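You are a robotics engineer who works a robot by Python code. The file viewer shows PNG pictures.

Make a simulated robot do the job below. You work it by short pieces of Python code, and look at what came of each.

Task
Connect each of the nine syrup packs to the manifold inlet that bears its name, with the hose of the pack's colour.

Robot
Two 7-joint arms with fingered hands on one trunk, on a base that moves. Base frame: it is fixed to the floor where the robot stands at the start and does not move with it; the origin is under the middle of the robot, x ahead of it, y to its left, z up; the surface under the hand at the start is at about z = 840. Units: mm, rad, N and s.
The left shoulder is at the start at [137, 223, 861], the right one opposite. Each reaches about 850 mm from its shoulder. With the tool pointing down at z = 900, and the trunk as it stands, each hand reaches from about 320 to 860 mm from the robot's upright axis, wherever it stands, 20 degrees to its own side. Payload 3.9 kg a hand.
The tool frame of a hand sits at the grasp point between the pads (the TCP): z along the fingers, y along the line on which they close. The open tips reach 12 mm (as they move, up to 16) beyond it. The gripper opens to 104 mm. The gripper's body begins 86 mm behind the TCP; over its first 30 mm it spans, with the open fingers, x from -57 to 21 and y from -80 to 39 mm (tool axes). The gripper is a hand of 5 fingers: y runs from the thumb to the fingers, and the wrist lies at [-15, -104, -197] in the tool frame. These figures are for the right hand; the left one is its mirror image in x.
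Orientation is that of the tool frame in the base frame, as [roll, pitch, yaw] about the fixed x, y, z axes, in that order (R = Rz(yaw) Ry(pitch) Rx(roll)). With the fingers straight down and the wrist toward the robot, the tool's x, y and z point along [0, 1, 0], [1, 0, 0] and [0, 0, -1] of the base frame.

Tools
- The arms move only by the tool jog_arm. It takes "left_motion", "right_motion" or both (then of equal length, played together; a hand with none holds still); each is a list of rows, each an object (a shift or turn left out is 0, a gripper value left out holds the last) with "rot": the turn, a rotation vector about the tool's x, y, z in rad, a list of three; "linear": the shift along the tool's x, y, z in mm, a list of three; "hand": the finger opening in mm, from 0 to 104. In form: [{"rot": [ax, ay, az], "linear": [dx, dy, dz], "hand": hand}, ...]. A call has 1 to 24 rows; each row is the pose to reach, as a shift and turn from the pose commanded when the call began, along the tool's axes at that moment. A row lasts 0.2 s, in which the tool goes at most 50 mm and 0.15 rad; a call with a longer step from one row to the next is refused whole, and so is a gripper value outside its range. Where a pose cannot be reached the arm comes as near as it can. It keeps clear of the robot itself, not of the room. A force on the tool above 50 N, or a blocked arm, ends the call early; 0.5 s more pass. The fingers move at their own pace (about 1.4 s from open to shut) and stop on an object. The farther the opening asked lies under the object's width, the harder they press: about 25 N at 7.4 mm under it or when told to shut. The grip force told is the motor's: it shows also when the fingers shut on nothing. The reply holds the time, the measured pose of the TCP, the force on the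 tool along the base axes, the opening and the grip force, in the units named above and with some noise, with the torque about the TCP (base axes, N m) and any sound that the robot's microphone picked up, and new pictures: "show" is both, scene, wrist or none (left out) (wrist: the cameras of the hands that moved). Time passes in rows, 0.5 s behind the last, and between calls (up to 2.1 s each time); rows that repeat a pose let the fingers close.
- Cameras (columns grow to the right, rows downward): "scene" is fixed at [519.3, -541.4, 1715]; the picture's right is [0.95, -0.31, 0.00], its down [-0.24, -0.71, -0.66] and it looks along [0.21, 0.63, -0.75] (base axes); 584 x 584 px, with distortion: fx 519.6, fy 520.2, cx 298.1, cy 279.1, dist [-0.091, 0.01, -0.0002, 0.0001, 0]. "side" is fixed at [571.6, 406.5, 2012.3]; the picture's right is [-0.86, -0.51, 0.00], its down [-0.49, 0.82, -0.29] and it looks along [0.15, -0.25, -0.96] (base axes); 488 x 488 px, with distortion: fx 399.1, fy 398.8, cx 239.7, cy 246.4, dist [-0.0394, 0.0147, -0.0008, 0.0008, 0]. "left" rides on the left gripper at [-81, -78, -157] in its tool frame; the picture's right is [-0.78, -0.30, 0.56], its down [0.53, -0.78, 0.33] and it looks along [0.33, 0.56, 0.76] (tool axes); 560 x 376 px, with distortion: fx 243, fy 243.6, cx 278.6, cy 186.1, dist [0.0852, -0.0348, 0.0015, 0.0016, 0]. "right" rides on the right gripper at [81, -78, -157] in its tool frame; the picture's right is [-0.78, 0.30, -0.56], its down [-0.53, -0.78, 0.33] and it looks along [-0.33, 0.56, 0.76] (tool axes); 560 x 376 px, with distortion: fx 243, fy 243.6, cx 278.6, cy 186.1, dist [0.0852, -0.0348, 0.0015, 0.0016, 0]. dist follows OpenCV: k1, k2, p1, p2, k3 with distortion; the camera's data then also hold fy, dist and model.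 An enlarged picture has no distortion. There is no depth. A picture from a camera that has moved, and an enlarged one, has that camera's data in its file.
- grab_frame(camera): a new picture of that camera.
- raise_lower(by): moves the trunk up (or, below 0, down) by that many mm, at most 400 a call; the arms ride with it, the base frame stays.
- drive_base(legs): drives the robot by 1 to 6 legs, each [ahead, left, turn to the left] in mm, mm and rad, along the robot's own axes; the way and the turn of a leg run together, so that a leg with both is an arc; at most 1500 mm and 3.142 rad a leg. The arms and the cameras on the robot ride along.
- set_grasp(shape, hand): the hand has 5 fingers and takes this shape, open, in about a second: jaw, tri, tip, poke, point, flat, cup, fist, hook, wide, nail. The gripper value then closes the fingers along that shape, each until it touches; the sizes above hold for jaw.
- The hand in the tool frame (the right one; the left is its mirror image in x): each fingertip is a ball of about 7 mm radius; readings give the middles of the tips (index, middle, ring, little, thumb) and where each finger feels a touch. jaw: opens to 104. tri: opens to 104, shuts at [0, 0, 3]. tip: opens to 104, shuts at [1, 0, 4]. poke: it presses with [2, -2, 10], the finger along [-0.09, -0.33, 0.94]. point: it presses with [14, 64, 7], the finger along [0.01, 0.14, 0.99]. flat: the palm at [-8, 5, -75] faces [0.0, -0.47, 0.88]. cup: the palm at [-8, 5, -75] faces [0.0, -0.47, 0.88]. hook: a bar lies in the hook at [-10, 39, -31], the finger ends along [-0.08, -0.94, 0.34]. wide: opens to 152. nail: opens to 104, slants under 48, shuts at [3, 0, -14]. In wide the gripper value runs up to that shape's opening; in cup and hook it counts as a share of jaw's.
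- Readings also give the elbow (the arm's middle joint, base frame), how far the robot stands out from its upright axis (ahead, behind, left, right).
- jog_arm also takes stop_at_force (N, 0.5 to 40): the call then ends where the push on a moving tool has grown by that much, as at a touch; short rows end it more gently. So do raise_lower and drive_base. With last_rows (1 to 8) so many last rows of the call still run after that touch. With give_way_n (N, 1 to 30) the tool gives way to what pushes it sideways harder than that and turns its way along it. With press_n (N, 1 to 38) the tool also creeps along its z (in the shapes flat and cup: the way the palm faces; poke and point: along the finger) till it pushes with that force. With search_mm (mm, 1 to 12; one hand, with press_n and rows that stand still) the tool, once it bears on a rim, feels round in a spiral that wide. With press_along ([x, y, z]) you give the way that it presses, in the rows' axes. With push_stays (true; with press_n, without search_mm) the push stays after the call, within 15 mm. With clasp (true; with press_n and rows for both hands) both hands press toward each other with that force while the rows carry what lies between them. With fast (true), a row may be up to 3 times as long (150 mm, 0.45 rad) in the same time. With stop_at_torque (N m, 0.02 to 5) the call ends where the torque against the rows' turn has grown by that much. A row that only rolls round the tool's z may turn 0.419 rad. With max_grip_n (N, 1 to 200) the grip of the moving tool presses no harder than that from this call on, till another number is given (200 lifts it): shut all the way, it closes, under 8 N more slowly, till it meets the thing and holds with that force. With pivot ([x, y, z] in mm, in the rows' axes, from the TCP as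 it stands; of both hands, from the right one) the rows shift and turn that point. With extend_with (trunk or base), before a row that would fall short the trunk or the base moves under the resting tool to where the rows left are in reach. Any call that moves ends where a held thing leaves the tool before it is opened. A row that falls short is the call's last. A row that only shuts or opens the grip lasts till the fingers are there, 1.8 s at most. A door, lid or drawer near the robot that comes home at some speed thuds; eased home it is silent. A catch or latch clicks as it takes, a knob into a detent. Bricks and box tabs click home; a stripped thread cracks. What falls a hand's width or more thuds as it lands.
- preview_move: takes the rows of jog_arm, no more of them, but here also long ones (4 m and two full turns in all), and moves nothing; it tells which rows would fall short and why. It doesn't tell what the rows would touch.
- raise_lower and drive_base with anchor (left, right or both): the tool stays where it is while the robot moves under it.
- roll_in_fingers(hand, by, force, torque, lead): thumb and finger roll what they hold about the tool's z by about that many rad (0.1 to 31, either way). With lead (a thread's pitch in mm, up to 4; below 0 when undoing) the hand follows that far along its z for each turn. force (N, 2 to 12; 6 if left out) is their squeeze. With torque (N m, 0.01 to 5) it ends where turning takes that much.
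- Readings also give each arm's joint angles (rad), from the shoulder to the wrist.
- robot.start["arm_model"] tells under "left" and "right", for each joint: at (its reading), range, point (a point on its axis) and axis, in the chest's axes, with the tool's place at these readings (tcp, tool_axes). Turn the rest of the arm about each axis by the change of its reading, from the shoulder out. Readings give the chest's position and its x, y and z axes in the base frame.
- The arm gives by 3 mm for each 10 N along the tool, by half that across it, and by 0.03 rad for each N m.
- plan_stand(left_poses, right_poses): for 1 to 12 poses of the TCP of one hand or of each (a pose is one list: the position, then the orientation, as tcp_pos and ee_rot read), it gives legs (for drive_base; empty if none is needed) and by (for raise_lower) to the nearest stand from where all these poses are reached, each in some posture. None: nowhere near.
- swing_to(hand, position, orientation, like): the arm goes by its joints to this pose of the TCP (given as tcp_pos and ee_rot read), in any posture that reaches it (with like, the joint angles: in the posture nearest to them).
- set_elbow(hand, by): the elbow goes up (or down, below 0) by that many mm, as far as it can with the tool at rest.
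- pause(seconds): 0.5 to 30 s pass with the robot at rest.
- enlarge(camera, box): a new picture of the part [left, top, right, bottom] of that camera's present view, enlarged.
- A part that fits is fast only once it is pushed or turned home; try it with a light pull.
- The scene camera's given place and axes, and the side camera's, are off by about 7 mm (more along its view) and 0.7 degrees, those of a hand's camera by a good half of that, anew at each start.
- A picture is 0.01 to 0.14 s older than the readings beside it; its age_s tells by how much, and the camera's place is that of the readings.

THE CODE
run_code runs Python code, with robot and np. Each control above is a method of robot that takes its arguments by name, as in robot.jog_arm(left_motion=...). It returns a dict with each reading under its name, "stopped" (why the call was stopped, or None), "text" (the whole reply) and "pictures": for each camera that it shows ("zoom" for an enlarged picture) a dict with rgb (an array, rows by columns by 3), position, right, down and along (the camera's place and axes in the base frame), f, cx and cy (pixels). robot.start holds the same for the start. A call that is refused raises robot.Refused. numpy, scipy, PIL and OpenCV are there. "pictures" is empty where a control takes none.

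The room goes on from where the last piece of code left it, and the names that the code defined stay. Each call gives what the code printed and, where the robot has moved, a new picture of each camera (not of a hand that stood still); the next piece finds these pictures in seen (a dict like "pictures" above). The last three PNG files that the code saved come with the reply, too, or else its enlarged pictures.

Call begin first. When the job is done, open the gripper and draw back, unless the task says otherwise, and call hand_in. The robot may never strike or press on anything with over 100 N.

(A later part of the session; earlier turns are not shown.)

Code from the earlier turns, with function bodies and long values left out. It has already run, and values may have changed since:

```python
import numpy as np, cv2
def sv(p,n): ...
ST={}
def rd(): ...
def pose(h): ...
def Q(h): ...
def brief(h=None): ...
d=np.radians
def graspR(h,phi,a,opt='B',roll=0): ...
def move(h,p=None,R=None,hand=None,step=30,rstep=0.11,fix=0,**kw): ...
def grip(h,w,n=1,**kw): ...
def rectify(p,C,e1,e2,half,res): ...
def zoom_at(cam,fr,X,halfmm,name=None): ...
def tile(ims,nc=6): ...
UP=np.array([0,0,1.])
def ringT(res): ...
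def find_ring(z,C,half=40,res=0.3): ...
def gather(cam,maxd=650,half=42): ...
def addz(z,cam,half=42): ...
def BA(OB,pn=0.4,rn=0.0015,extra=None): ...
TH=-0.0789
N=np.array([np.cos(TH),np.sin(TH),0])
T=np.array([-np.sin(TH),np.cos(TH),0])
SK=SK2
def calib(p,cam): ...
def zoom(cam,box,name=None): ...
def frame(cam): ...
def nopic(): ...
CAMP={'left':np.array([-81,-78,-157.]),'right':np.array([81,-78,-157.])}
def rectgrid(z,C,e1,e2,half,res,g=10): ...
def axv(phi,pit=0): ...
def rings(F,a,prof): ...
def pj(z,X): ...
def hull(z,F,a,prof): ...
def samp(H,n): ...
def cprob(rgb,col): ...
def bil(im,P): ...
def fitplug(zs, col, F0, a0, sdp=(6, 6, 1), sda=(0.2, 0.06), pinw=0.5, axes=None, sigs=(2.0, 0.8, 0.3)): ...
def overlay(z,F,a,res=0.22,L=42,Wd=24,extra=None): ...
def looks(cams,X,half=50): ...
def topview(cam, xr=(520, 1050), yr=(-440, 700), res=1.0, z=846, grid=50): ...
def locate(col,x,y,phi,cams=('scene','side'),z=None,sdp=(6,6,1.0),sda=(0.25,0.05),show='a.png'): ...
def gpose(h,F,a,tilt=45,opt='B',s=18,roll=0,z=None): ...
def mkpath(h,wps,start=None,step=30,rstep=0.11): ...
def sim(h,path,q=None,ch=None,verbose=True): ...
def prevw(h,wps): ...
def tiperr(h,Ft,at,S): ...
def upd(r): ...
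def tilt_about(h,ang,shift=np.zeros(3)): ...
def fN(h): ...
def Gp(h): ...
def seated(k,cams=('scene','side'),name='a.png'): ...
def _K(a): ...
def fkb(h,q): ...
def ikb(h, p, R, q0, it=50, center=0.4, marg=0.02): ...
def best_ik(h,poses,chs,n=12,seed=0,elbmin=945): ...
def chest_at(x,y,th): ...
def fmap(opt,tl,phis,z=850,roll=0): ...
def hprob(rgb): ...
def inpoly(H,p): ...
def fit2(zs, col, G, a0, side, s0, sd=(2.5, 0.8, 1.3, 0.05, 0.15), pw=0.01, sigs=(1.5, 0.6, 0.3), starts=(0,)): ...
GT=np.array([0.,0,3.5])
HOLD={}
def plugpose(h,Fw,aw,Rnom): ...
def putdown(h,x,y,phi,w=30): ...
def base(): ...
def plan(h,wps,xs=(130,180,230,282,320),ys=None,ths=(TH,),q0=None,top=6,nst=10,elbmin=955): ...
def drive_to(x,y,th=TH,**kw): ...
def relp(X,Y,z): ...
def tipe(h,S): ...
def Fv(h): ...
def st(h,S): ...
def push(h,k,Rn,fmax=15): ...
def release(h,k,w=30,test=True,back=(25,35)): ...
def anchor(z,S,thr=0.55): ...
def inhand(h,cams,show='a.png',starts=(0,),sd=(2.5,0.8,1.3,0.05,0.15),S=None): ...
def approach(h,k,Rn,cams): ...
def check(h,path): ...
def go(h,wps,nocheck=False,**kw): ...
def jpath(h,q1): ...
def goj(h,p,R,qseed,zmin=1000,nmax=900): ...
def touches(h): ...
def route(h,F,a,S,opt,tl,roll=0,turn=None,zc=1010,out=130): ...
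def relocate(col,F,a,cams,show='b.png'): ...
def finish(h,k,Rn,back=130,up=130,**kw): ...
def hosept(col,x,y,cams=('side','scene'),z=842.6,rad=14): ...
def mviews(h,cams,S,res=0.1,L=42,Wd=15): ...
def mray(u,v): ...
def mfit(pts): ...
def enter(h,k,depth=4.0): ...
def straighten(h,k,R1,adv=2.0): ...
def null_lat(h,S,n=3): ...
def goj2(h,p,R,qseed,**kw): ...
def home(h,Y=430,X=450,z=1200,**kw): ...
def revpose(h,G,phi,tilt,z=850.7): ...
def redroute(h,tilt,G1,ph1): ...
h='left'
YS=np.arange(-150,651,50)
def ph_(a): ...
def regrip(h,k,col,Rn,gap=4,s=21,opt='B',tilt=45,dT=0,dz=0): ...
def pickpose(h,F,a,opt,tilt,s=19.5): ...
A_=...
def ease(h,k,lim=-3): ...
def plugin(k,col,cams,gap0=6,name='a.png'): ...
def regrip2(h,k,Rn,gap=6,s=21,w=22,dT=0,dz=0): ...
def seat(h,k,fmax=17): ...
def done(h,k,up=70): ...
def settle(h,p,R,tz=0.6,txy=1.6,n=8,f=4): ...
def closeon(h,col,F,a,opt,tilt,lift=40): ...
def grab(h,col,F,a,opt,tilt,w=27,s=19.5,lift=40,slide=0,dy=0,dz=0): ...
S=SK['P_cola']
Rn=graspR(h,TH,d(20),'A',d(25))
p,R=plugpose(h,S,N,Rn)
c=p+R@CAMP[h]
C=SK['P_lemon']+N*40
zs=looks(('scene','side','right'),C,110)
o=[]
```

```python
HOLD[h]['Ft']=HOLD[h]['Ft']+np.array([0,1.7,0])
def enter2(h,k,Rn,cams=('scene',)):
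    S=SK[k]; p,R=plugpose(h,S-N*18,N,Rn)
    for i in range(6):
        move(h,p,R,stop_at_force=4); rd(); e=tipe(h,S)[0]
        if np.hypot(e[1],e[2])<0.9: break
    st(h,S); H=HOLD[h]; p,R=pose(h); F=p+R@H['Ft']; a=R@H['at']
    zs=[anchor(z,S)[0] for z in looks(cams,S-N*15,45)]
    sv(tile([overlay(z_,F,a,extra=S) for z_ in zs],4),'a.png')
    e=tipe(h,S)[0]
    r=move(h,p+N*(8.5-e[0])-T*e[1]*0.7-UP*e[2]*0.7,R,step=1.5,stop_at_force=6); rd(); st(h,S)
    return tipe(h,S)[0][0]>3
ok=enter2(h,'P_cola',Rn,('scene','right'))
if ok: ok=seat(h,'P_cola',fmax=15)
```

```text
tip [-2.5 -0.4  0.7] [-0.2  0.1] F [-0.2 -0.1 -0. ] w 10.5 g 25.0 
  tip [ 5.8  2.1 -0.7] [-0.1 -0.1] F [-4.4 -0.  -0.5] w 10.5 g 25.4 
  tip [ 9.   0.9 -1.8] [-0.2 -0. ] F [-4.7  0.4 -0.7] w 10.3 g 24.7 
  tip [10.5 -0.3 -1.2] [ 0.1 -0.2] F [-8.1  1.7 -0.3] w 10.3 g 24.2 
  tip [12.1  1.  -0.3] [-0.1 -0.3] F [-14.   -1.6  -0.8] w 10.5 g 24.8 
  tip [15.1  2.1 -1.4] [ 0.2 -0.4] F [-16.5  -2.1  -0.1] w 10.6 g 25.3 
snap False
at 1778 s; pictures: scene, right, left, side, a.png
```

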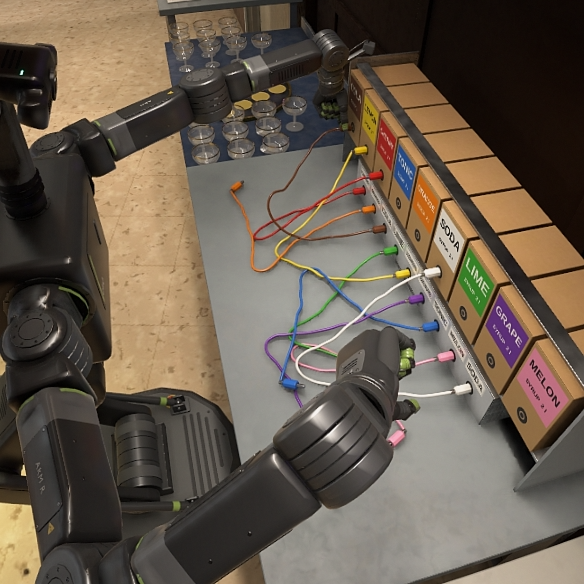

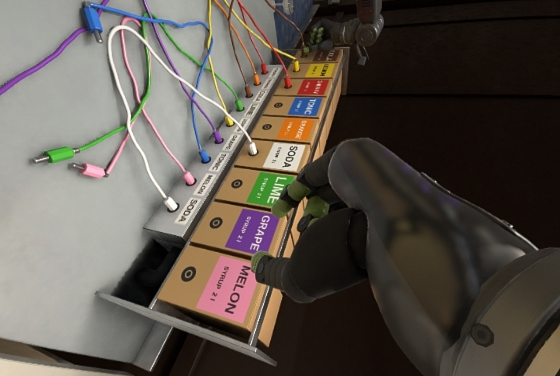

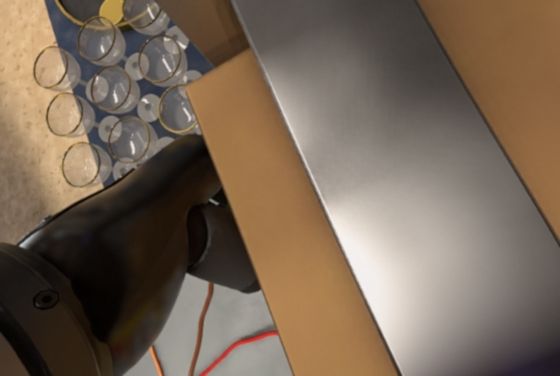

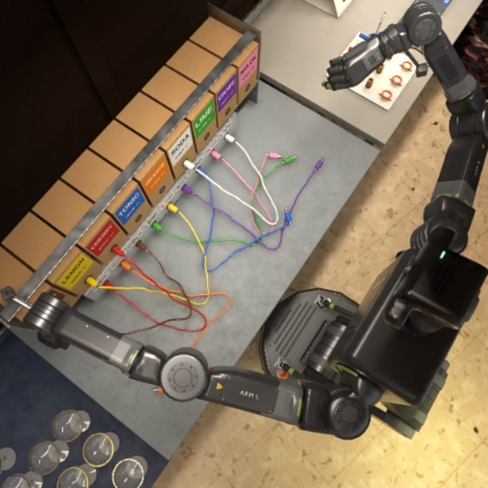

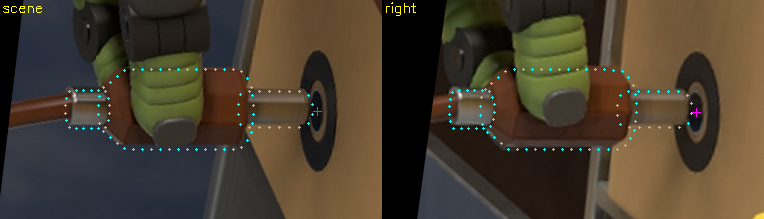

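```python
ease(h,'P_cola')
F2,a2=plugin('P_cola','brown',('scene','right'),gap0=4,name='b.png')
gap=float(np.clip(-(F2-SK['P_cola'])@N,1,8))
if gap<7.5:
    regrip2(h,'P_cola',graspR(h,TH,d(28),'A',d(25)),gap=gap,s=20)
    if ST[h+'_gripper_width']>6: ok=seat(h,'P_cola')
```

```text
SHORT left [4.003 0.003]
  tip [13.1  0.1 -0.8] [0.  0.1] F [-2.4  0.8 -0.1] w 10.1 g 24.9 
F-S -3.9 -0.5 0.1 yaw,pitch [0.4 1.2] [ 0.033 -0.022]
err [0.8 2.2 1.4] [ 0.101  0.369 -0.09 ] []
  tip [11.1  1.9  1.5] [-0. -0.] F [ 0.2 -0.4  0.4] w 9.0 g 24.8 
[[-1.2, 8.1, 4.1], [0.1, -8.6, 2.5]]
  tip [12.1  1.   0.5] [ 0.2 -0.2] F [-7.  -1.6  1. ] w 9.3 g 25.1 
  tip [13.8  1.2  0.1] [ 0.3 -0.5] F [-11.9  -1.3  -0.2] w 9.1 g 24.5 
  tip [14.2  1.2 -0. ] [ 0.3 -0.7] F [-16.6  -0.9  -0.6] w 9.1 g 25.4 
  tip [15.3  3.5  1.1] [ 0.5 -0.8] F [-18.8  -0.9   0.2] w 9.0 g 24.8 
snap False
at 1793 s; pictures: scene, left, side, b.png
```

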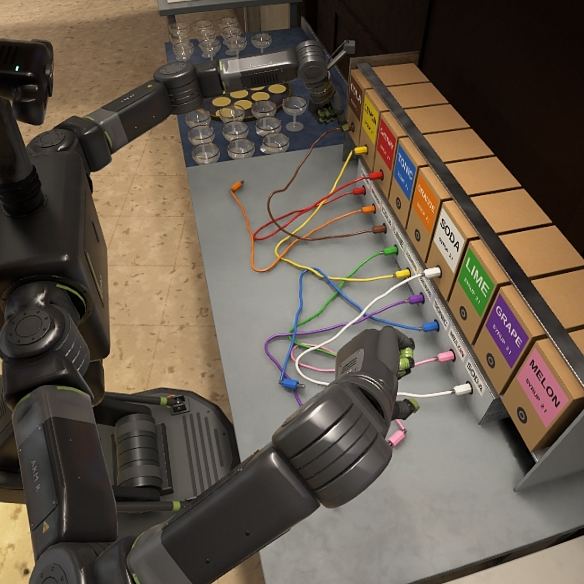

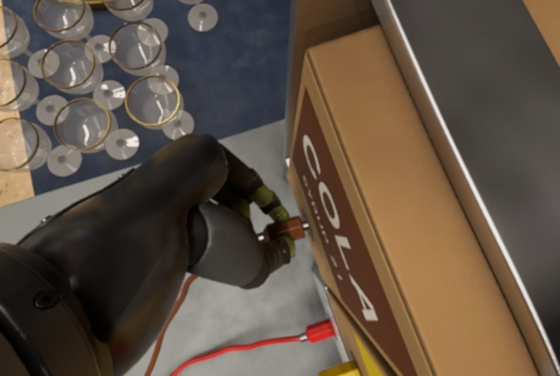

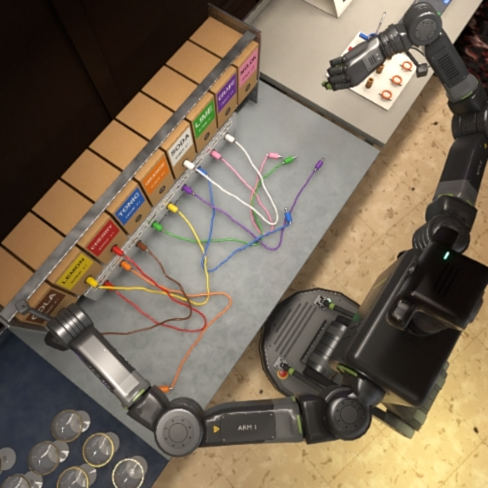

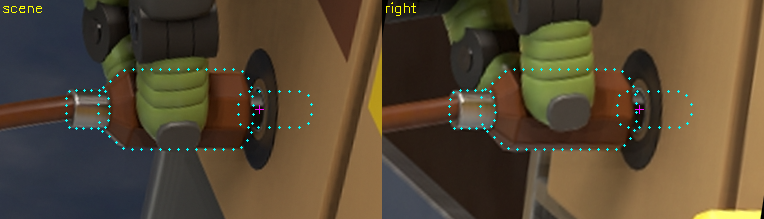

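```python
rd(); print(touches(h),ST['left_torque'],Fv(h))
F2,a2=plugin('P_cola','brown',('left','scene','right'),gap0=4,name='a.png')
ease(h,'P_cola')
F2,a2=plugin('P_cola','brown',('left','scene','right'),gap0=4,name='b.png')
print(touches(h))
```

```text
[[-1.1, 9.2, 4.2], [4.2, -8.1, 1.9]] [-0.04, 0.13, 0.12] [-18.401  -1.224  -0.17 ]
F-S -4.5 -0.5 0.4 yaw,pitch [1.2 1.1] [-0.142 -0.005 -0.037]
  tip [13.5  2.   0.9] [ 0.3 -0.3] F [-0.4  1.3 -0.4] w 9.0 g 24.9 
F-S -4.3 -0.3 0.3 yaw,pitch [3.3 0.7] [-0.145 -0.005 -0.024]
[[-1.2, 9.1, 3.4], [2.5, -7.9, 3.4]]
at 1799 s; pictures: scene, right, side, a.png, b.png
```

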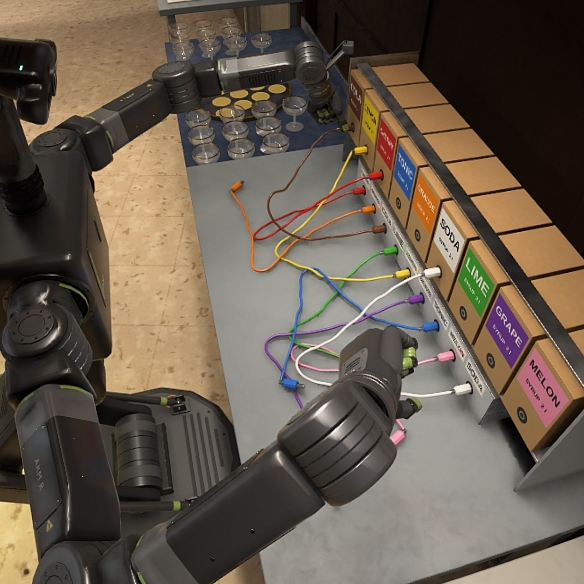

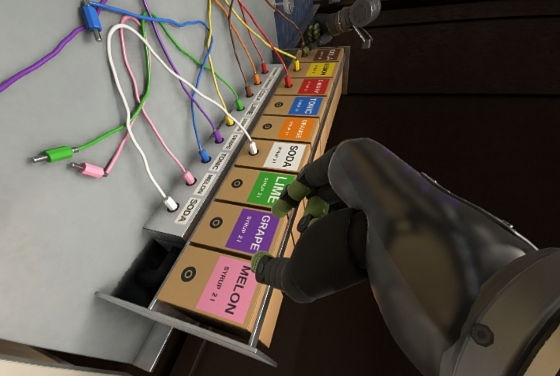

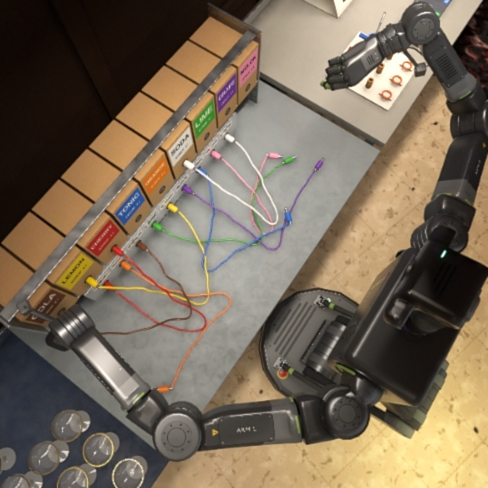

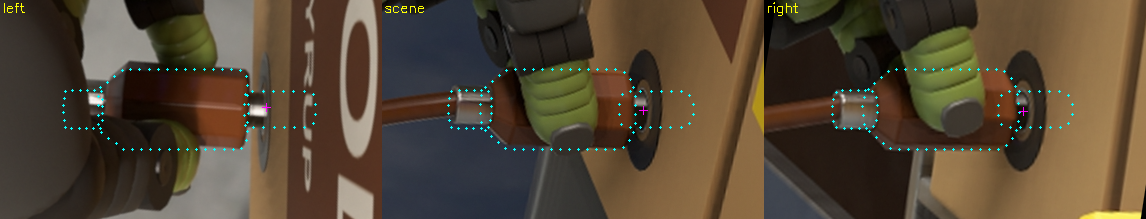

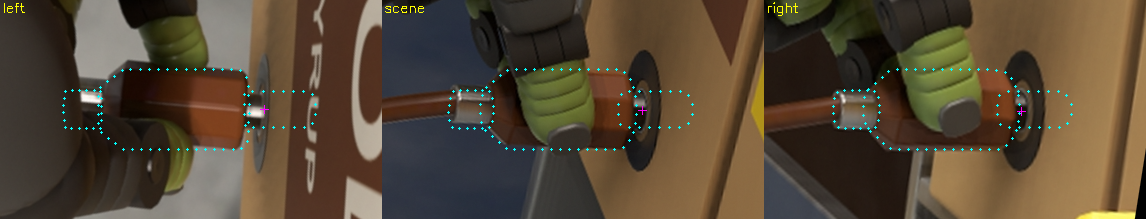

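```python
def Ms(h,k):
    f=np.array(ST.get(h+'_mean force',ST[h+'_wrist_force'])); t=np.array(ST[h+'_torque'])*1000; p,R=pose(h)
    return t+np.cross(p-(SK[k]+N*4),f)
def Mavg(h,k,n=2):
    o=[]
    for i in range(n): rd(); o.append(Ms(h,k))
    return np.mean(o,0)
def seat3(h,k,fmax=18,M0=0,n=12):
    S=SK[k]; snap=False
    for i in range(n):
        M=Mavg(h,k)-M0; f=Fv(h); p,R=pose(h); dl=np.cross(N,M)/55.; nn=np.linalg.norm(dl)
        if nn>1.5: dl*=1.5/nn
        adv=np.clip((fmax+f[0])*0.3,0,3) if not snap else 2.0
        if snap and -f[0]>11: break
        r=move(h,p+N*adv+dl,R,step=1,stop_at_force=12); snap|='snap' in str(r.get('heard',''))
        print('  M',np.round([M@T,M[2]]),end=''); st(h,S)
        if tipe(h,S)[0][0]>21 or -Fv(h)[0]>fmax+4: break
    print('snap',snap); return snap
regrip2(h,'P_cola',graspR(h,TH,d(30),'A',d(25)),gap=4.3,s=22,dT=-1.5)
print([Mavg(h,'P_cola',1).round(0) for i in range(3)])
ok=seat3(h,'P_cola')
```

```text
err [-0.8 -1.3  0.2] [ 0.099 -0.113 -0.04 ] []
  tip [10.7 -2.5 -0.1] [-0. -0.] F [-0.7  0.2 -0. ] w 12.9 g 24.9 
[[-1.6, 11.0, 2.3], [0.2, -5.9, 2.2]]
[array([ 29.,  42., -12.]), array([ 18.,  18., -23.]), array([50., 20., 16.])]
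  M [ 1. 11.]  tip [10.4 -2.1  0.7] [-0.  -0.2] F [-5.7 -1.2 -0.7] w 12.5 g 24.8 
  M [16. 24.]  tip [13.6 -2.1 -0.4] [ 0.3 -0.3] F [-11.2  -0.7   0. ] w 12.5 g 25.1 
  M [21. 39.]  tip [15.8 -2.4  0.6] [ 0.2 -0.3] F [-9.6  0.8  0.1] w 12.5 g 25.0 snap
  M [15. 10.]  tip [16.8 -2.   0.4] [ 0.3 -0.3] F [-9.5  1.2 -1. ] w 12.5 g 25.4 
  M [22. 20.]  tip [16.9 -1.1 -0. ] [ 0.5 -0.4] F [-13.5   0.2  -1.9] w 12.5 g 24.9 
snap True
at 1817 s; pictures: scene, left, side
```

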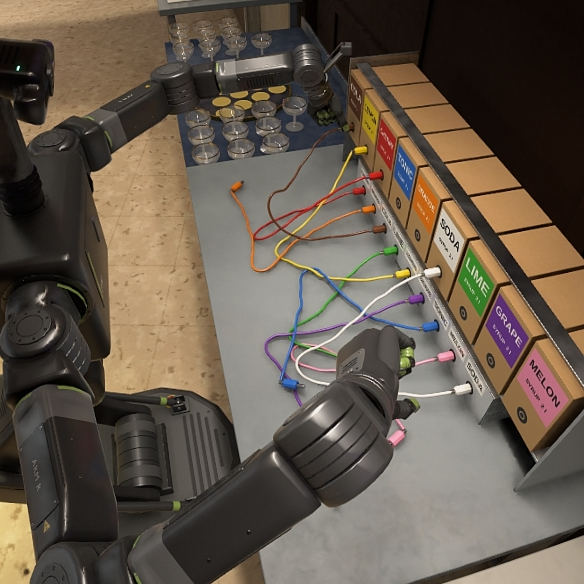

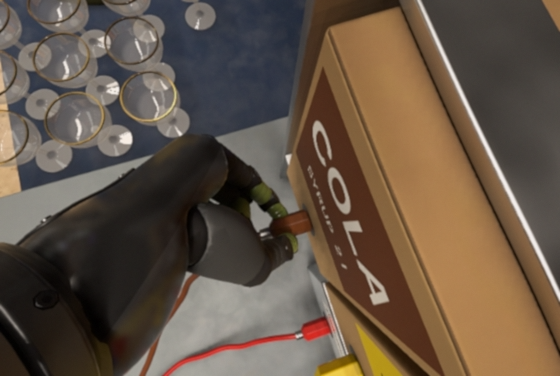

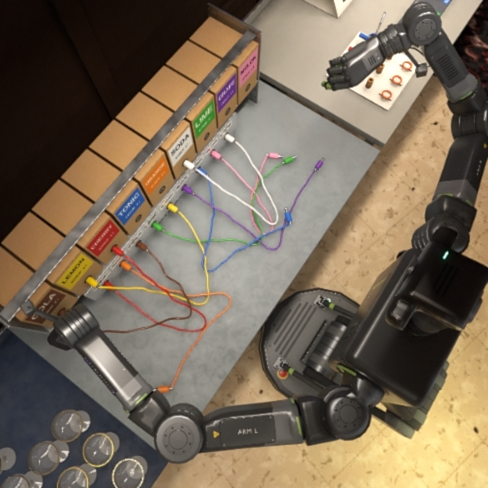

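```python
done(h,'P_cola')
home('left',Y=520,X=330,z=1180)
drive_to(285,-20)
seated('P_cola',name='c.png')
sv(topview('side',(560,1050),(-350,650),0.9),'a.png')
Fo,ao,ims=locate('orange',722,568,38,show='b.png')
plan('left',route('left',Fo,ao,SK['P_orange'],'B',48),ys=YS,top=3)
```

```text
SHORT left [4.029 0.007]
pull test
  tip [14.4 -3.9  1.5] [0.3 0.1] F [ 2.7  2.4 -0.9] w 12.2 g 24.8 
jpath min z 1098 max N 800
left q [ 1.7   1.53 -1.12  1.65  1.8  -1.63  0.21]
jpath min z 1111 max N 662
left q [ 1.82  1.79 -1.1   1.56  2.32 -1.61 -1.81]
base [289.1   -25.     -0.063] None
orange F [736.593 575.738 847.279] C [723.517 566.523 846.942] phi 35.2 pit 1.2 [0.628 0.547]
[282.   -50.    -0.08] m 0.52 [ 1.45  1.91 -1.67  1.63 -0.68  0.44  1.07] -> [ 1.29  0.7  -0.88  1.29 -1.6   0.97  1.64]
[230.     0.    -0.08] m 0.61 [ 1.29  1.78 -1.52  1.69 -0.99  0.32  1.44] -> [ 1.43  0.49 -1.    0.96 -1.55  0.92  1.53]
[230.   -50.    -0.08] m 0.67 [ 1.27  1.76 -1.5   1.5  -0.65  0.42  1.09] -> [ 1.42  0.56 -0.98  0.94 -1.47  0.96  1.43]
[289.1  -25.    -0.06] m 0.01 [-0.36  0.91  0.89  1.74 -1.67  1.07  1.55] -> [-1.12  2.47  0.97  1.32 -0.5   0.4   1.26]
at 1840 s; pictures: scene, right, left, side, c.png, a.png, b.png
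```

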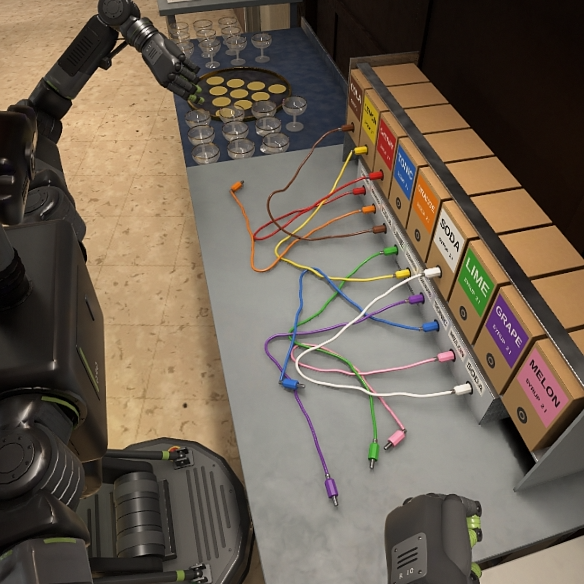

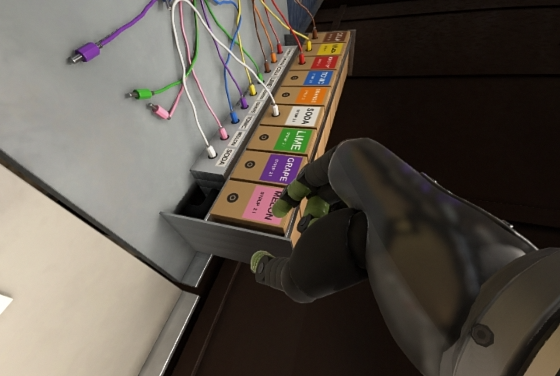

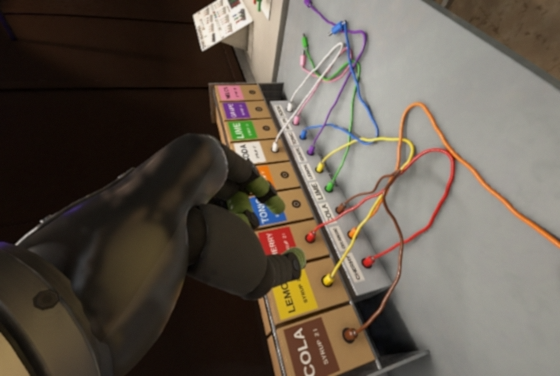

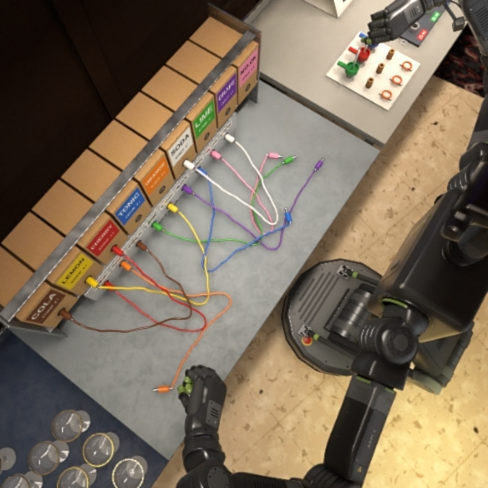

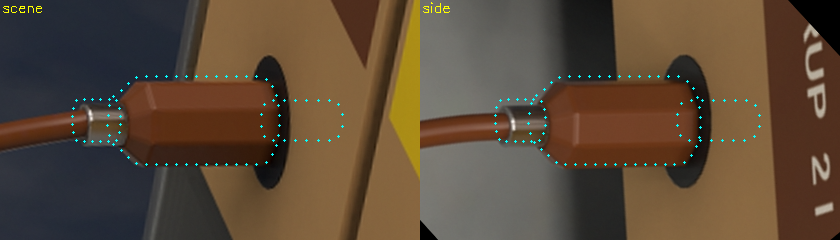

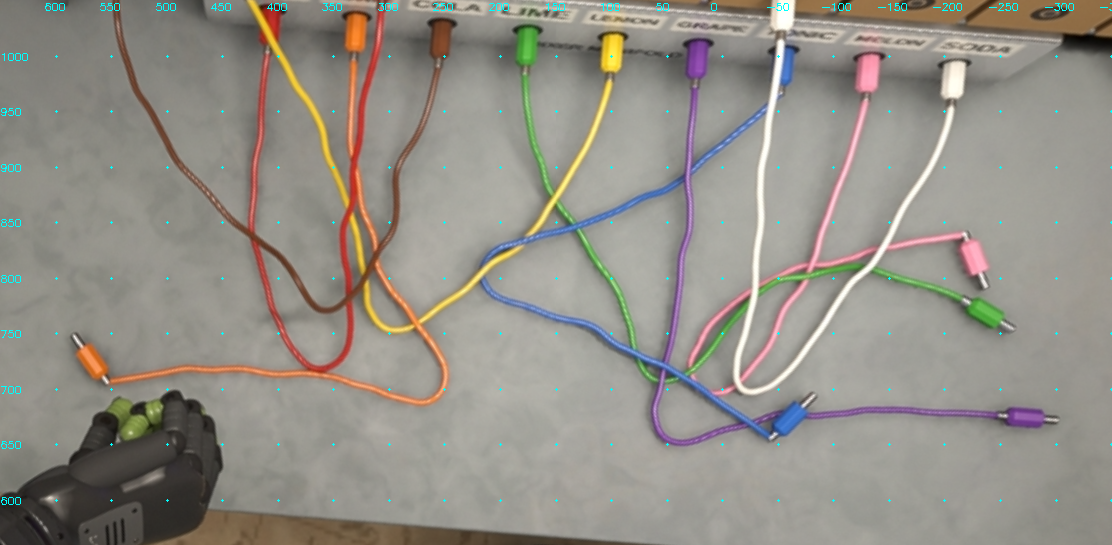

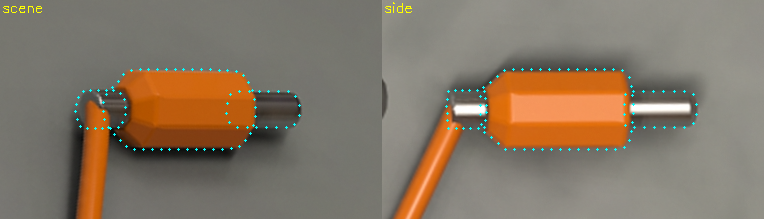

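```python
zs=looks(('scene','side','right','left'),np.array([677,-62,852.]),50)
best=None
for ph,pt in ((-40,10),(-35,25),(-45,0)):
    a0=axv(d(ph),d(pt))
    F2,a2,sc=fitplug(zs[:2],'blue',np.array([675,-62,852.])+16*a0,a0,sdp=(6,6,4),sda=(0.25,0.25))
    print((F2-16*a2).round(1),ph_(a2),np.degrees(np.arcsin(a2[2])),sc)
    if best is None or sc.sum()>best[2].sum(): best=(F2,a2,sc)
Fbl,abl,sc=best
sv(tile([overlay(z_,Fbl,abl,L=50,Wd=40) for z_ in zs],4),'a.png')
for hh in ('left','right'):
    print(hh); plan(hh,route(hh,Fbl,abl,SK['P_tonic'],'B',48),ys=np.arange(-300,601,50),top=3)
```

```text
[671.7 -57.5 851.3] -41.37004040922948 17.47493047567867 [0.629 0.795]
[671.7 -57.5 851.3] -41.36225072729474 17.495982940116356 [0.629 0.795]
[671.7 -57.5 851.3] -41.3538313884717 17.426196136607334 [0.629 0.796]
left
[230.   -50.    -0.08] m 0.46 [ 1.51  0.89 -1.63  2.03 -1.24  0.52  1.48] -> [ 1.58  0.67 -1.31  0.69 -0.98  1.    1.07]
[230.     0.    -0.08] m 0.50 [ 1.76  0.69 -1.94  1.99  1.99 -0.29 -1.6 ] -> [ 1.58  0.64 -1.33  0.8   2.09 -0.91 -1.93]
[230.   100.    -0.08] m 0.62 [ 1.4   0.43 -1.49  1.83 -1.72  0.6   1.98] -> [ 1.53  0.5  -1.22  0.89 -1.33  0.84  1.46]
[289.1  -25.    -0.06] m 0.27 [ 1.46  0.84 -1.61  2.21 -1.65  0.5   1.92] -> [ 1.51  0.86 -1.28  1.18 -1.14  0.86  1.37]
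right
[230.   450.    -0.08] m 0.48 [ 0.95  1.67 -1.15  2.01  0.97 -0.34 -0.45] -> [ 1.49  0.33 -0.91  0.62  1.61 -0.97 -1.83]
[282.   500.    -0.08] m 0.50 [ 0.3   1.99 -0.84  1.98 -1.64 -0.12  2.32] -> [ 1.33  0.55 -0.76  1.   -1.63  1.06  1.45]
[282.   550.    -0.08] m 0.65 [ 1.15  1.83 -1.41  1.8  -0.94  0.27  1.41] -> [ 1.38  0.6  -0.83  0.87 -1.48  1.07  1.3 ]
[289.1  -25.    -0.06] m -0.22 [ 2.02  0.01 -2.09  2.31 -2.45  1.6  -1.86] -> [ 1.93 -0.38 -2.28  0.82 -1.94  0.21 -2.98]
at 1840 s; pictures: a.png
```

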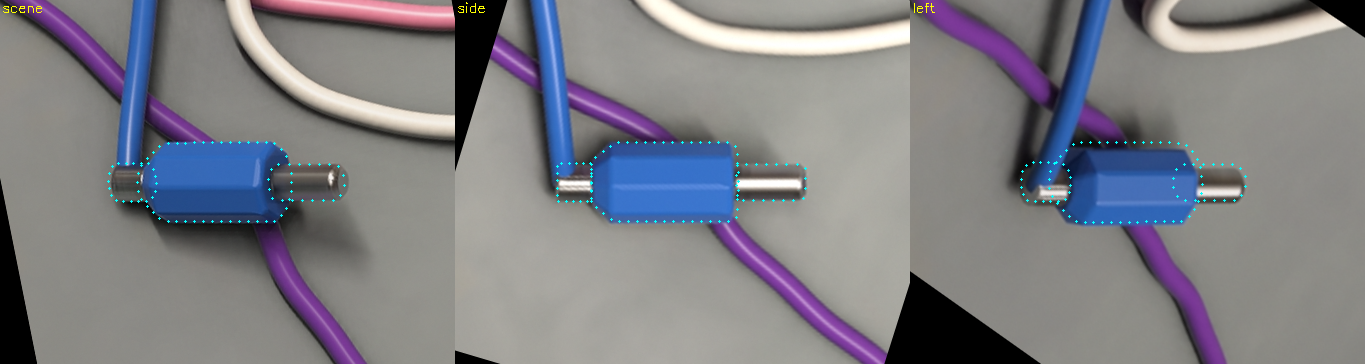

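```python
home('left',Y=330,X=450,z=1150)
drive_to(230,60)
b=base(); one=dict(xs=(b[0],),ys=(b[1],),ths=(b[2],),top=1)
pg,Rg=pickpose(h,Fbl,abl,'B',48,19.5)
plan(h,[(pg+UP*250,Rg)]+route(h,Fbl,abl,SK['P_tonic'],'B',48),q0=Q(h),**one)
go(h,[(pg+UP*250,Rg)]); grip(h,24)
go(h,[(pg+UP*45,Rg)],stop_at_force=5,fix=1)
F2,a2=relocate('blue',Fbl,abl,('left','scene','side')); brief(h); print(pg+Rg@CAMP[h])
```

```text
jpath min z 1150 max N 735
left q [ 1.66  1.46 -1.1   1.92  2.04 -1.11 -1.33]
base [223.5   61.7   -0.07] None
[223.5   61.7   -0.07] m 0.57 [ 1.69  0.48 -1.23  1.82  1.78 -0.91 -1.17] -> [ 1.51  0.5  -1.13  0.8   1.82 -0.91 -1.8 ]
blue moved [-0.3  0.   0.2] C [671.4 -57.4 851.5] phi -41.2 pit 17.9 [0.03 0.1  0.19]
left p [665.6, -53.6, 899.6] rot [-3.134, -0.84, -0.727] F [-0.9, 0.5, -0.3] w 21.3 g 0.1 q [1.292, 0.518, -1.496, 1.838, 1.48, -0.564, -1.335] elb [555.9, 407.3, 1052.6]
[590.598 117.905 898.92 ]
at 1858 s; pictures: scene, right, left, side, b.png
```

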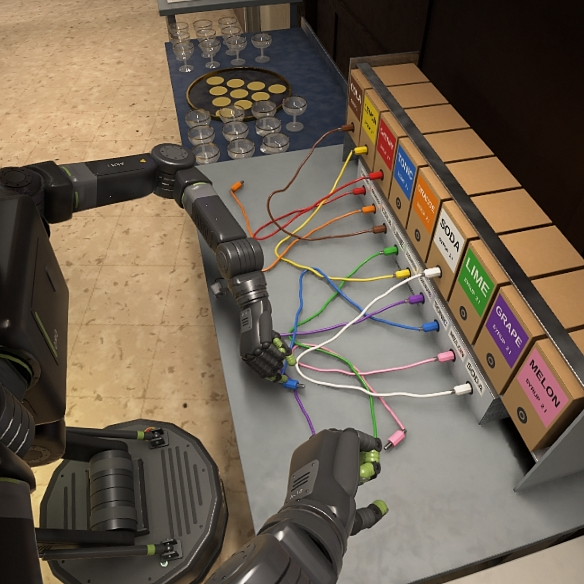

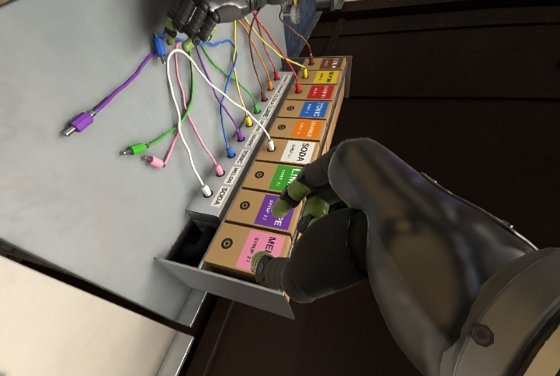

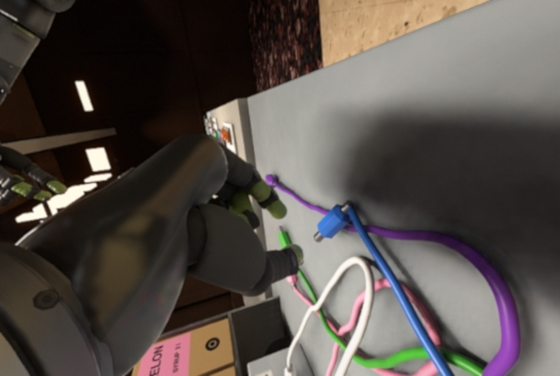

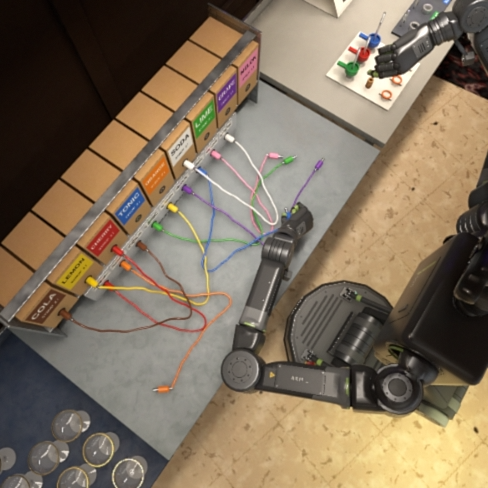

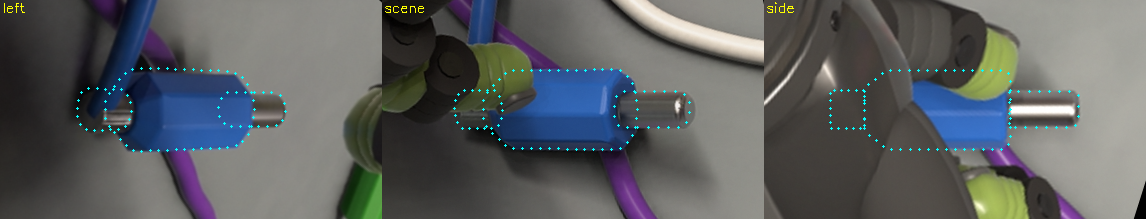

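```python
ok=grab(h,'blue',Fbl,abl,'B',48,w=24,s=19.5,lift=25,dz=-0.7)
if ok:
    ims=inhand(h,('left','scene','side'),show='b.png')
    a1=axv(d(-35)); F1=np.array([620,-30,847.8])+16*a1
    p1,R1=pickpose(h,F1,a1,'B',48,19.5)
    go(h,[(p1+UP*22,R1)],stop_at_force=4,fix=1)
    r=move(h,p1+UP*1,R1,step=3,stop_at_force=4); rd(); print((pose(h)[0]-p1).round(1),ST[h+'_wrist_force'],touches(h))
    if ST[h+'_wrist_force'][2]<2.5:
        r=move(h,p1-UP*1,R1,step=1,stop_at_force=3); rd(); print((pose(h)[0]-p1).round(1),ST[h+'_wrist_force'],touches(h))
    p,R=pose(h); move(h,p+UP*30,R,step=8)
    H=HOLD[h]; s_=(H['Ft']-GT)@H['at']; o_=H['Ft']-H['at']*s_; H['at']=R1.T@a1; H['Ft']=o_+H['at']*s_
    ims=inhand(h,('left','scene','side'),starts=(-0.25,-0.12,0,0.12,0.25),sd=(2.5,1,1.5,0.06,0.3)); brief(h)
```

```text
at grasp [-0.8 -0.3  0. ] [1.4, 0.2, -0.2] []
closed w 6.6 g 25.3 F [0.2, 0.3, -0.2] [[-0.6, 6.3, 5.1], [0.0, -8.6, 3.0]]
lifted w 6.6 g 25.1 F [1.1, -0.4, -0.2] [[-1.9, 7.6, 3.2], [0.1, -9.3, 3.2]]
inhand s 17.1 off [-0.6 -0.9  1.1] tilt 29.0 yaw 2.2 tip [27.5  0.3 20.1] [-0.17  0.15  0.23]
[-1.6  2.8  1.8] [0.8, -0.2, 1.3] [[-0.6, 6.9, 4.0], [0.1, -9.4, 3.3]]
STOP stopped in row 4 (left hand): the force on the tool changed by as much as was asked; the commanded pose now lies on the row's line, as far along as the tool got
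[-0.9  0.3  0.2] [-0.5, -0.1, 2.6] [[-0.6, 6.8, 4.7], [0.2, -9.2, 2.4]]
inhand s 17.2 off [-0.5 -1.   0.9] tilt 30.3 yaw 2.3 tip [27.3  0.3 20.6] [-0.1   0.18  0.31]
left p [616.4, -26.1, 881.3] rot [3.141, -0.838, -0.611] F [0.4, -0.4, -1.1] w 6.5 g 24.7 q [1.138, 0.616, -1.459, 2.087, 0.983, -0.609, -0.892] elb [524.3, 439.8, 1020.8]
at 1878 s; pictures: scene, left, side, b.png, a.png
```

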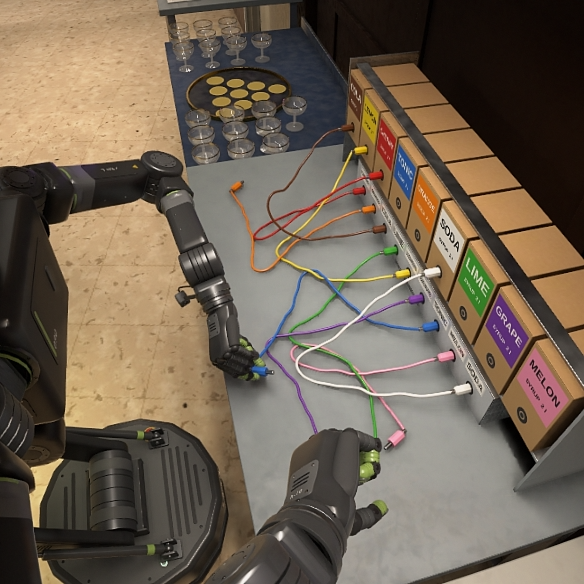

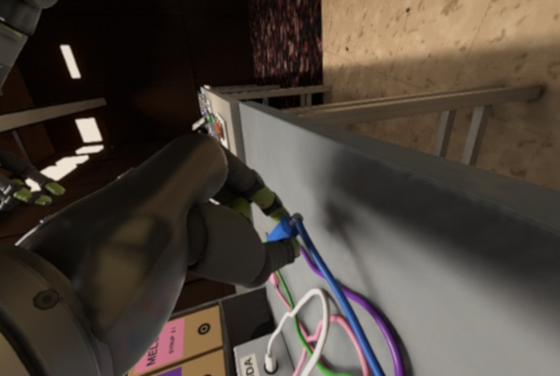

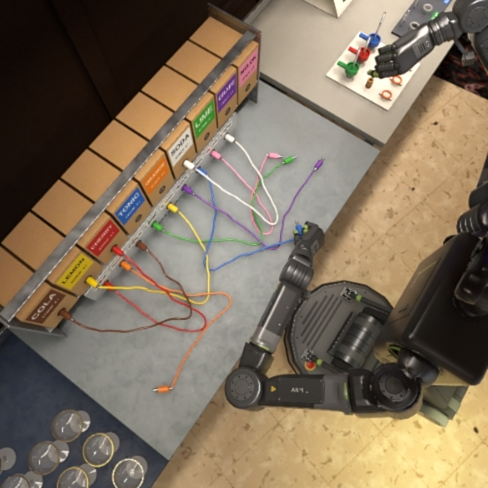

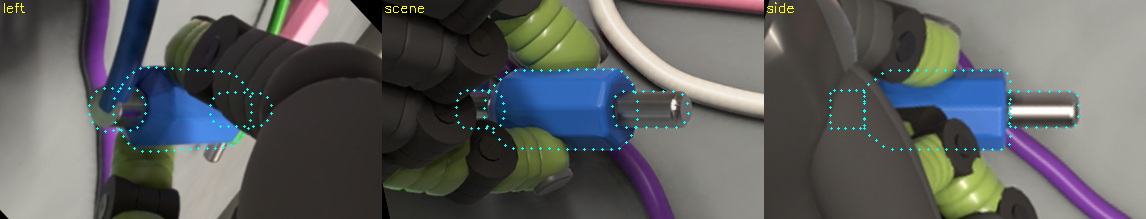

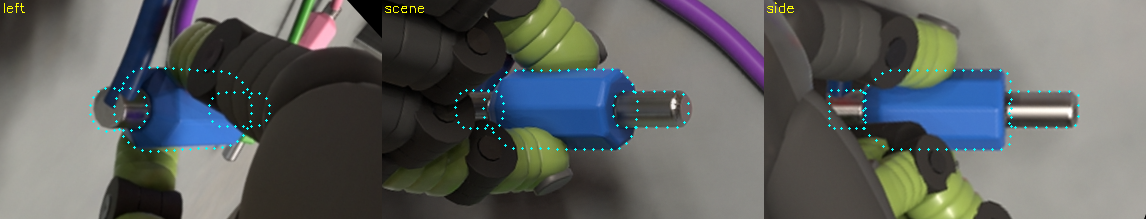

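```python
putdown(h,622,-30,-35,w=25)
Fbl,abl,ims=locate('blue',622,-30,-35,cams=('scene','side','left'),show='b.png')
if abs(abl[2])<0.06:
    Fbl[2]=847.8; abl=axv(d(ph_(abl)))
    ok=grab(h,'blue',Fbl,abl,'B',48,w=25,s=20.5,lift=35,dz=-0.3)
    if ok: ims=inhand(h,('left','scene','side'))
```

```text
STOP stopped in row 8 (left hand): the force on the tool changed by as much as was asked; the commanded pose now lies on the row's line, as far along as the tool got
blue F [635.909 -39.661 847.808] C [623.853 -29.141 847.776] phi -41.1 pit 0.1 [0.75  0.132 0.51 ]
at grasp [0.3 0.2 0.3] [0.1, -0.1, 0.3] []
closed w 8.3 g 24.5 F [0.1, -0.7, 0.0] [[-1.7, 6.8, 3.6], [1.2, -8.9, 3.2]]
lifted w 8.2 g 24.9 F [0.8, 1.0, 0.2] [[-0.7, 7.4, 4.6], [2.0, -8.9, 2.8]]
inhand s 20.9 off [-1.7 -1.   1.6] tilt 46.7 yaw 2.0 tip [22.9  0.3 31.3] [-0.09  0.28  0.29]
at 1896 s; pictures: scene, left, side, b.png, a.png
```

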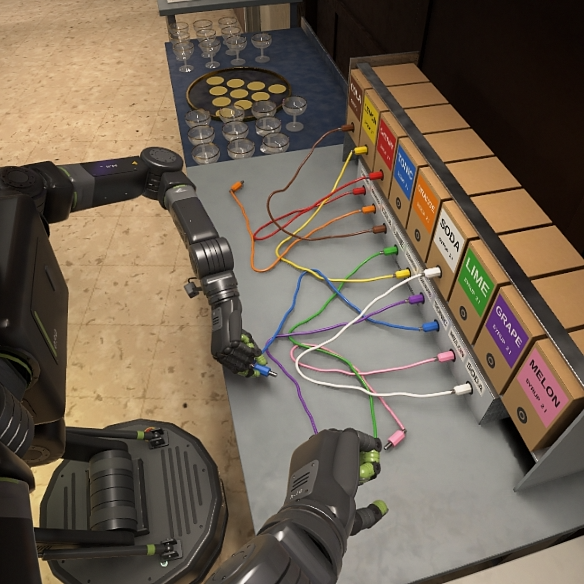

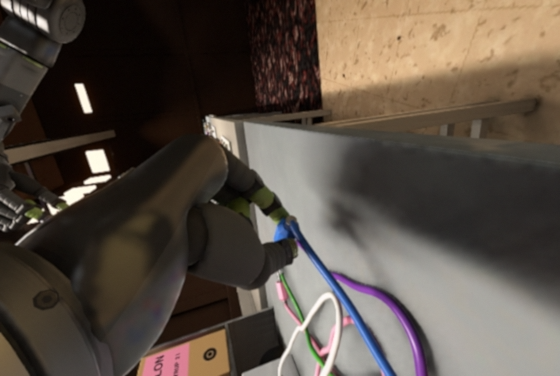

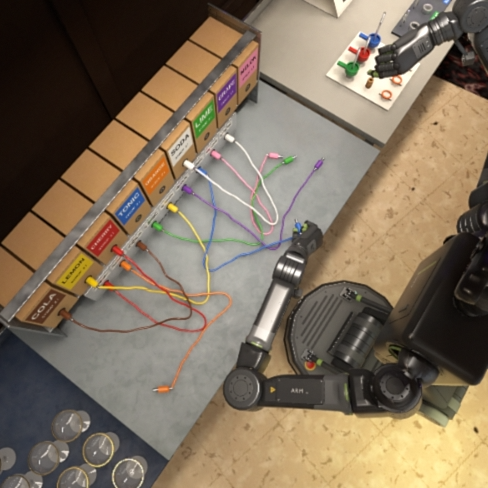

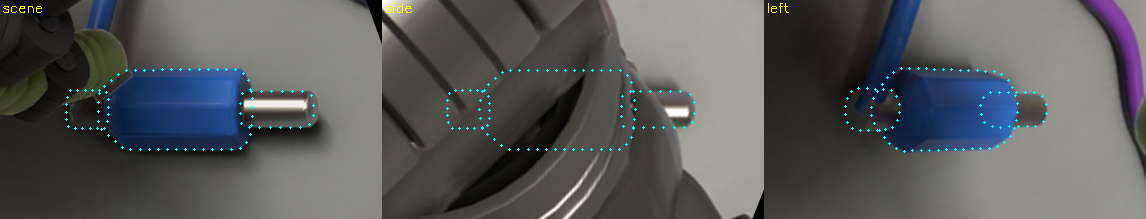

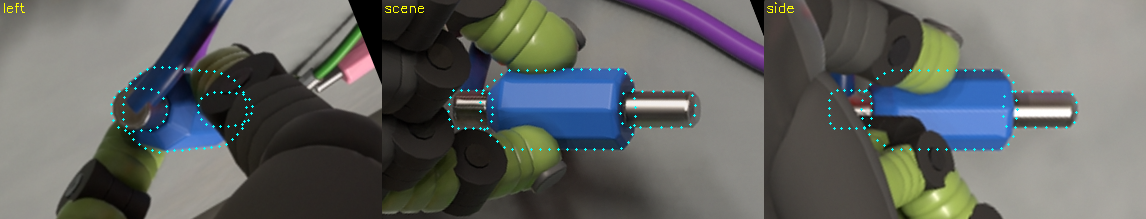

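```python
B8=lambda ph: graspR(h,d(ph),d(47))
go(h,[((635,20,940),B8(-30)),((740,130,1005),B8(-15)),((880,218,1005),B8(-4.5))],stop_at_force=4)
Rn=graspR(h,TH,d(46))
ims=inhand(h,('left','scene','side'),starts=(-0.25,-0.12,0,0.12),sd=(2.5,1,1.5,0.06,0.3),show='b.png')
ims=approach(h,'P_tonic',Rn,('left','scene','side'))
```

```text
inhand s 21.4 off [-2.5 -1.1  2.4] tilt 48.1 yaw 2.8 tip [21.7  0.7 32.9] [-0.15  0.29  0.23]
anchor [('left', None), ('scene', 0.2), ('side', 0.5)]
inhand s 19.8 off [-4.  -1.3  3.3] tilt 49.1 yaw -6.4 tip [18.6 -5.1 32.9] [-0.11  0.24  0.2 ]
anchor [('left', None), ('scene', 0.2), ('side', 0.3)]
inhand s 20.2 off [-2.9 -1.2  2.4] tilt 49.1 yaw -4.0 tip [20.1 -3.7 32.4] [-0.09  0.11  0.1 ]
  tip [-6.6 -0.8  2.5] [-2.2 -0. ] F [ 0.3 -0.2 -0.2] w 6.1 g 25.0
at 1923 s; pictures: scene, left, side, b.png, a.png
```

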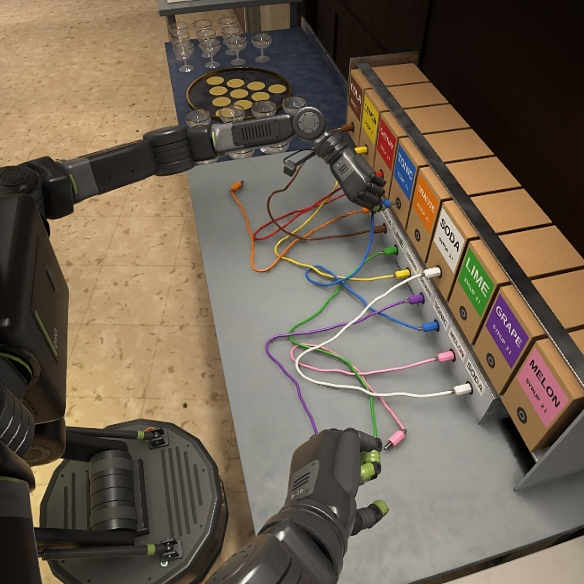

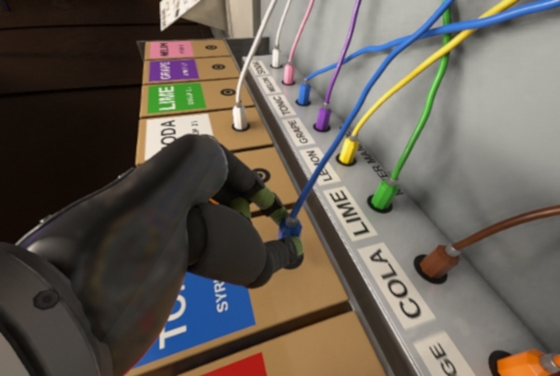

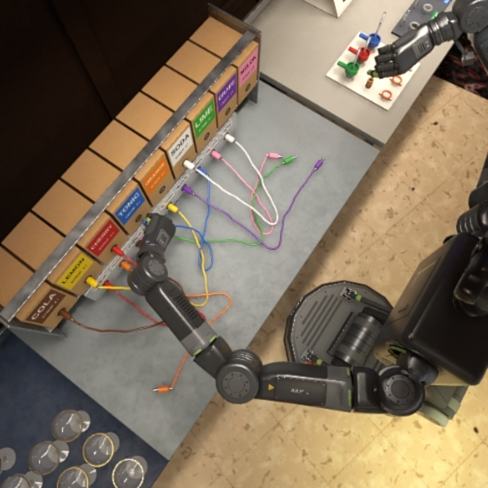

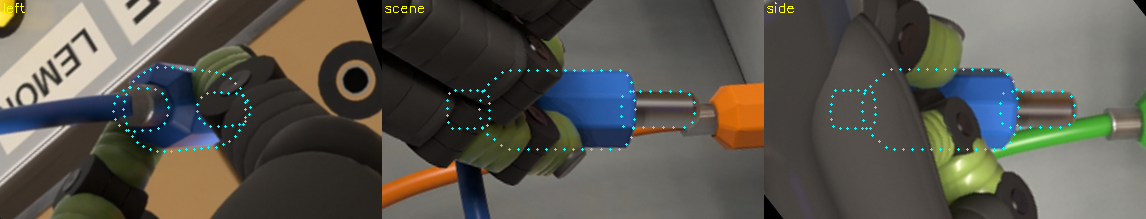

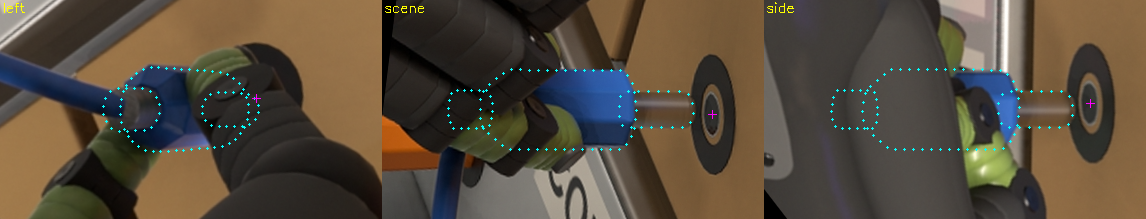

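```python
ok=enter2(h,'P_tonic',Rn,('scene','side','left'))
if ok: ok=seat3(h,'P_tonic',fmax=16,n=7)
```

```text
tip [-3.1 -0.9  1.2] [-0.3  0.2] F [-0.5  0.1  0.1] w 6.1 g 25.2 
STOP stopped in row 6 (left hand): the force on the tool changed by as much as was asked; the commanded pose now lies on the row's line, as far along as the tool got
  tip [ 0.8 -1.5  1.9] [-0.3  0.1] F [-2.6 -0.3 -0.4] w 6.1 g 24.9
at 1932 s; pictures: scene, left, side, a.png
```

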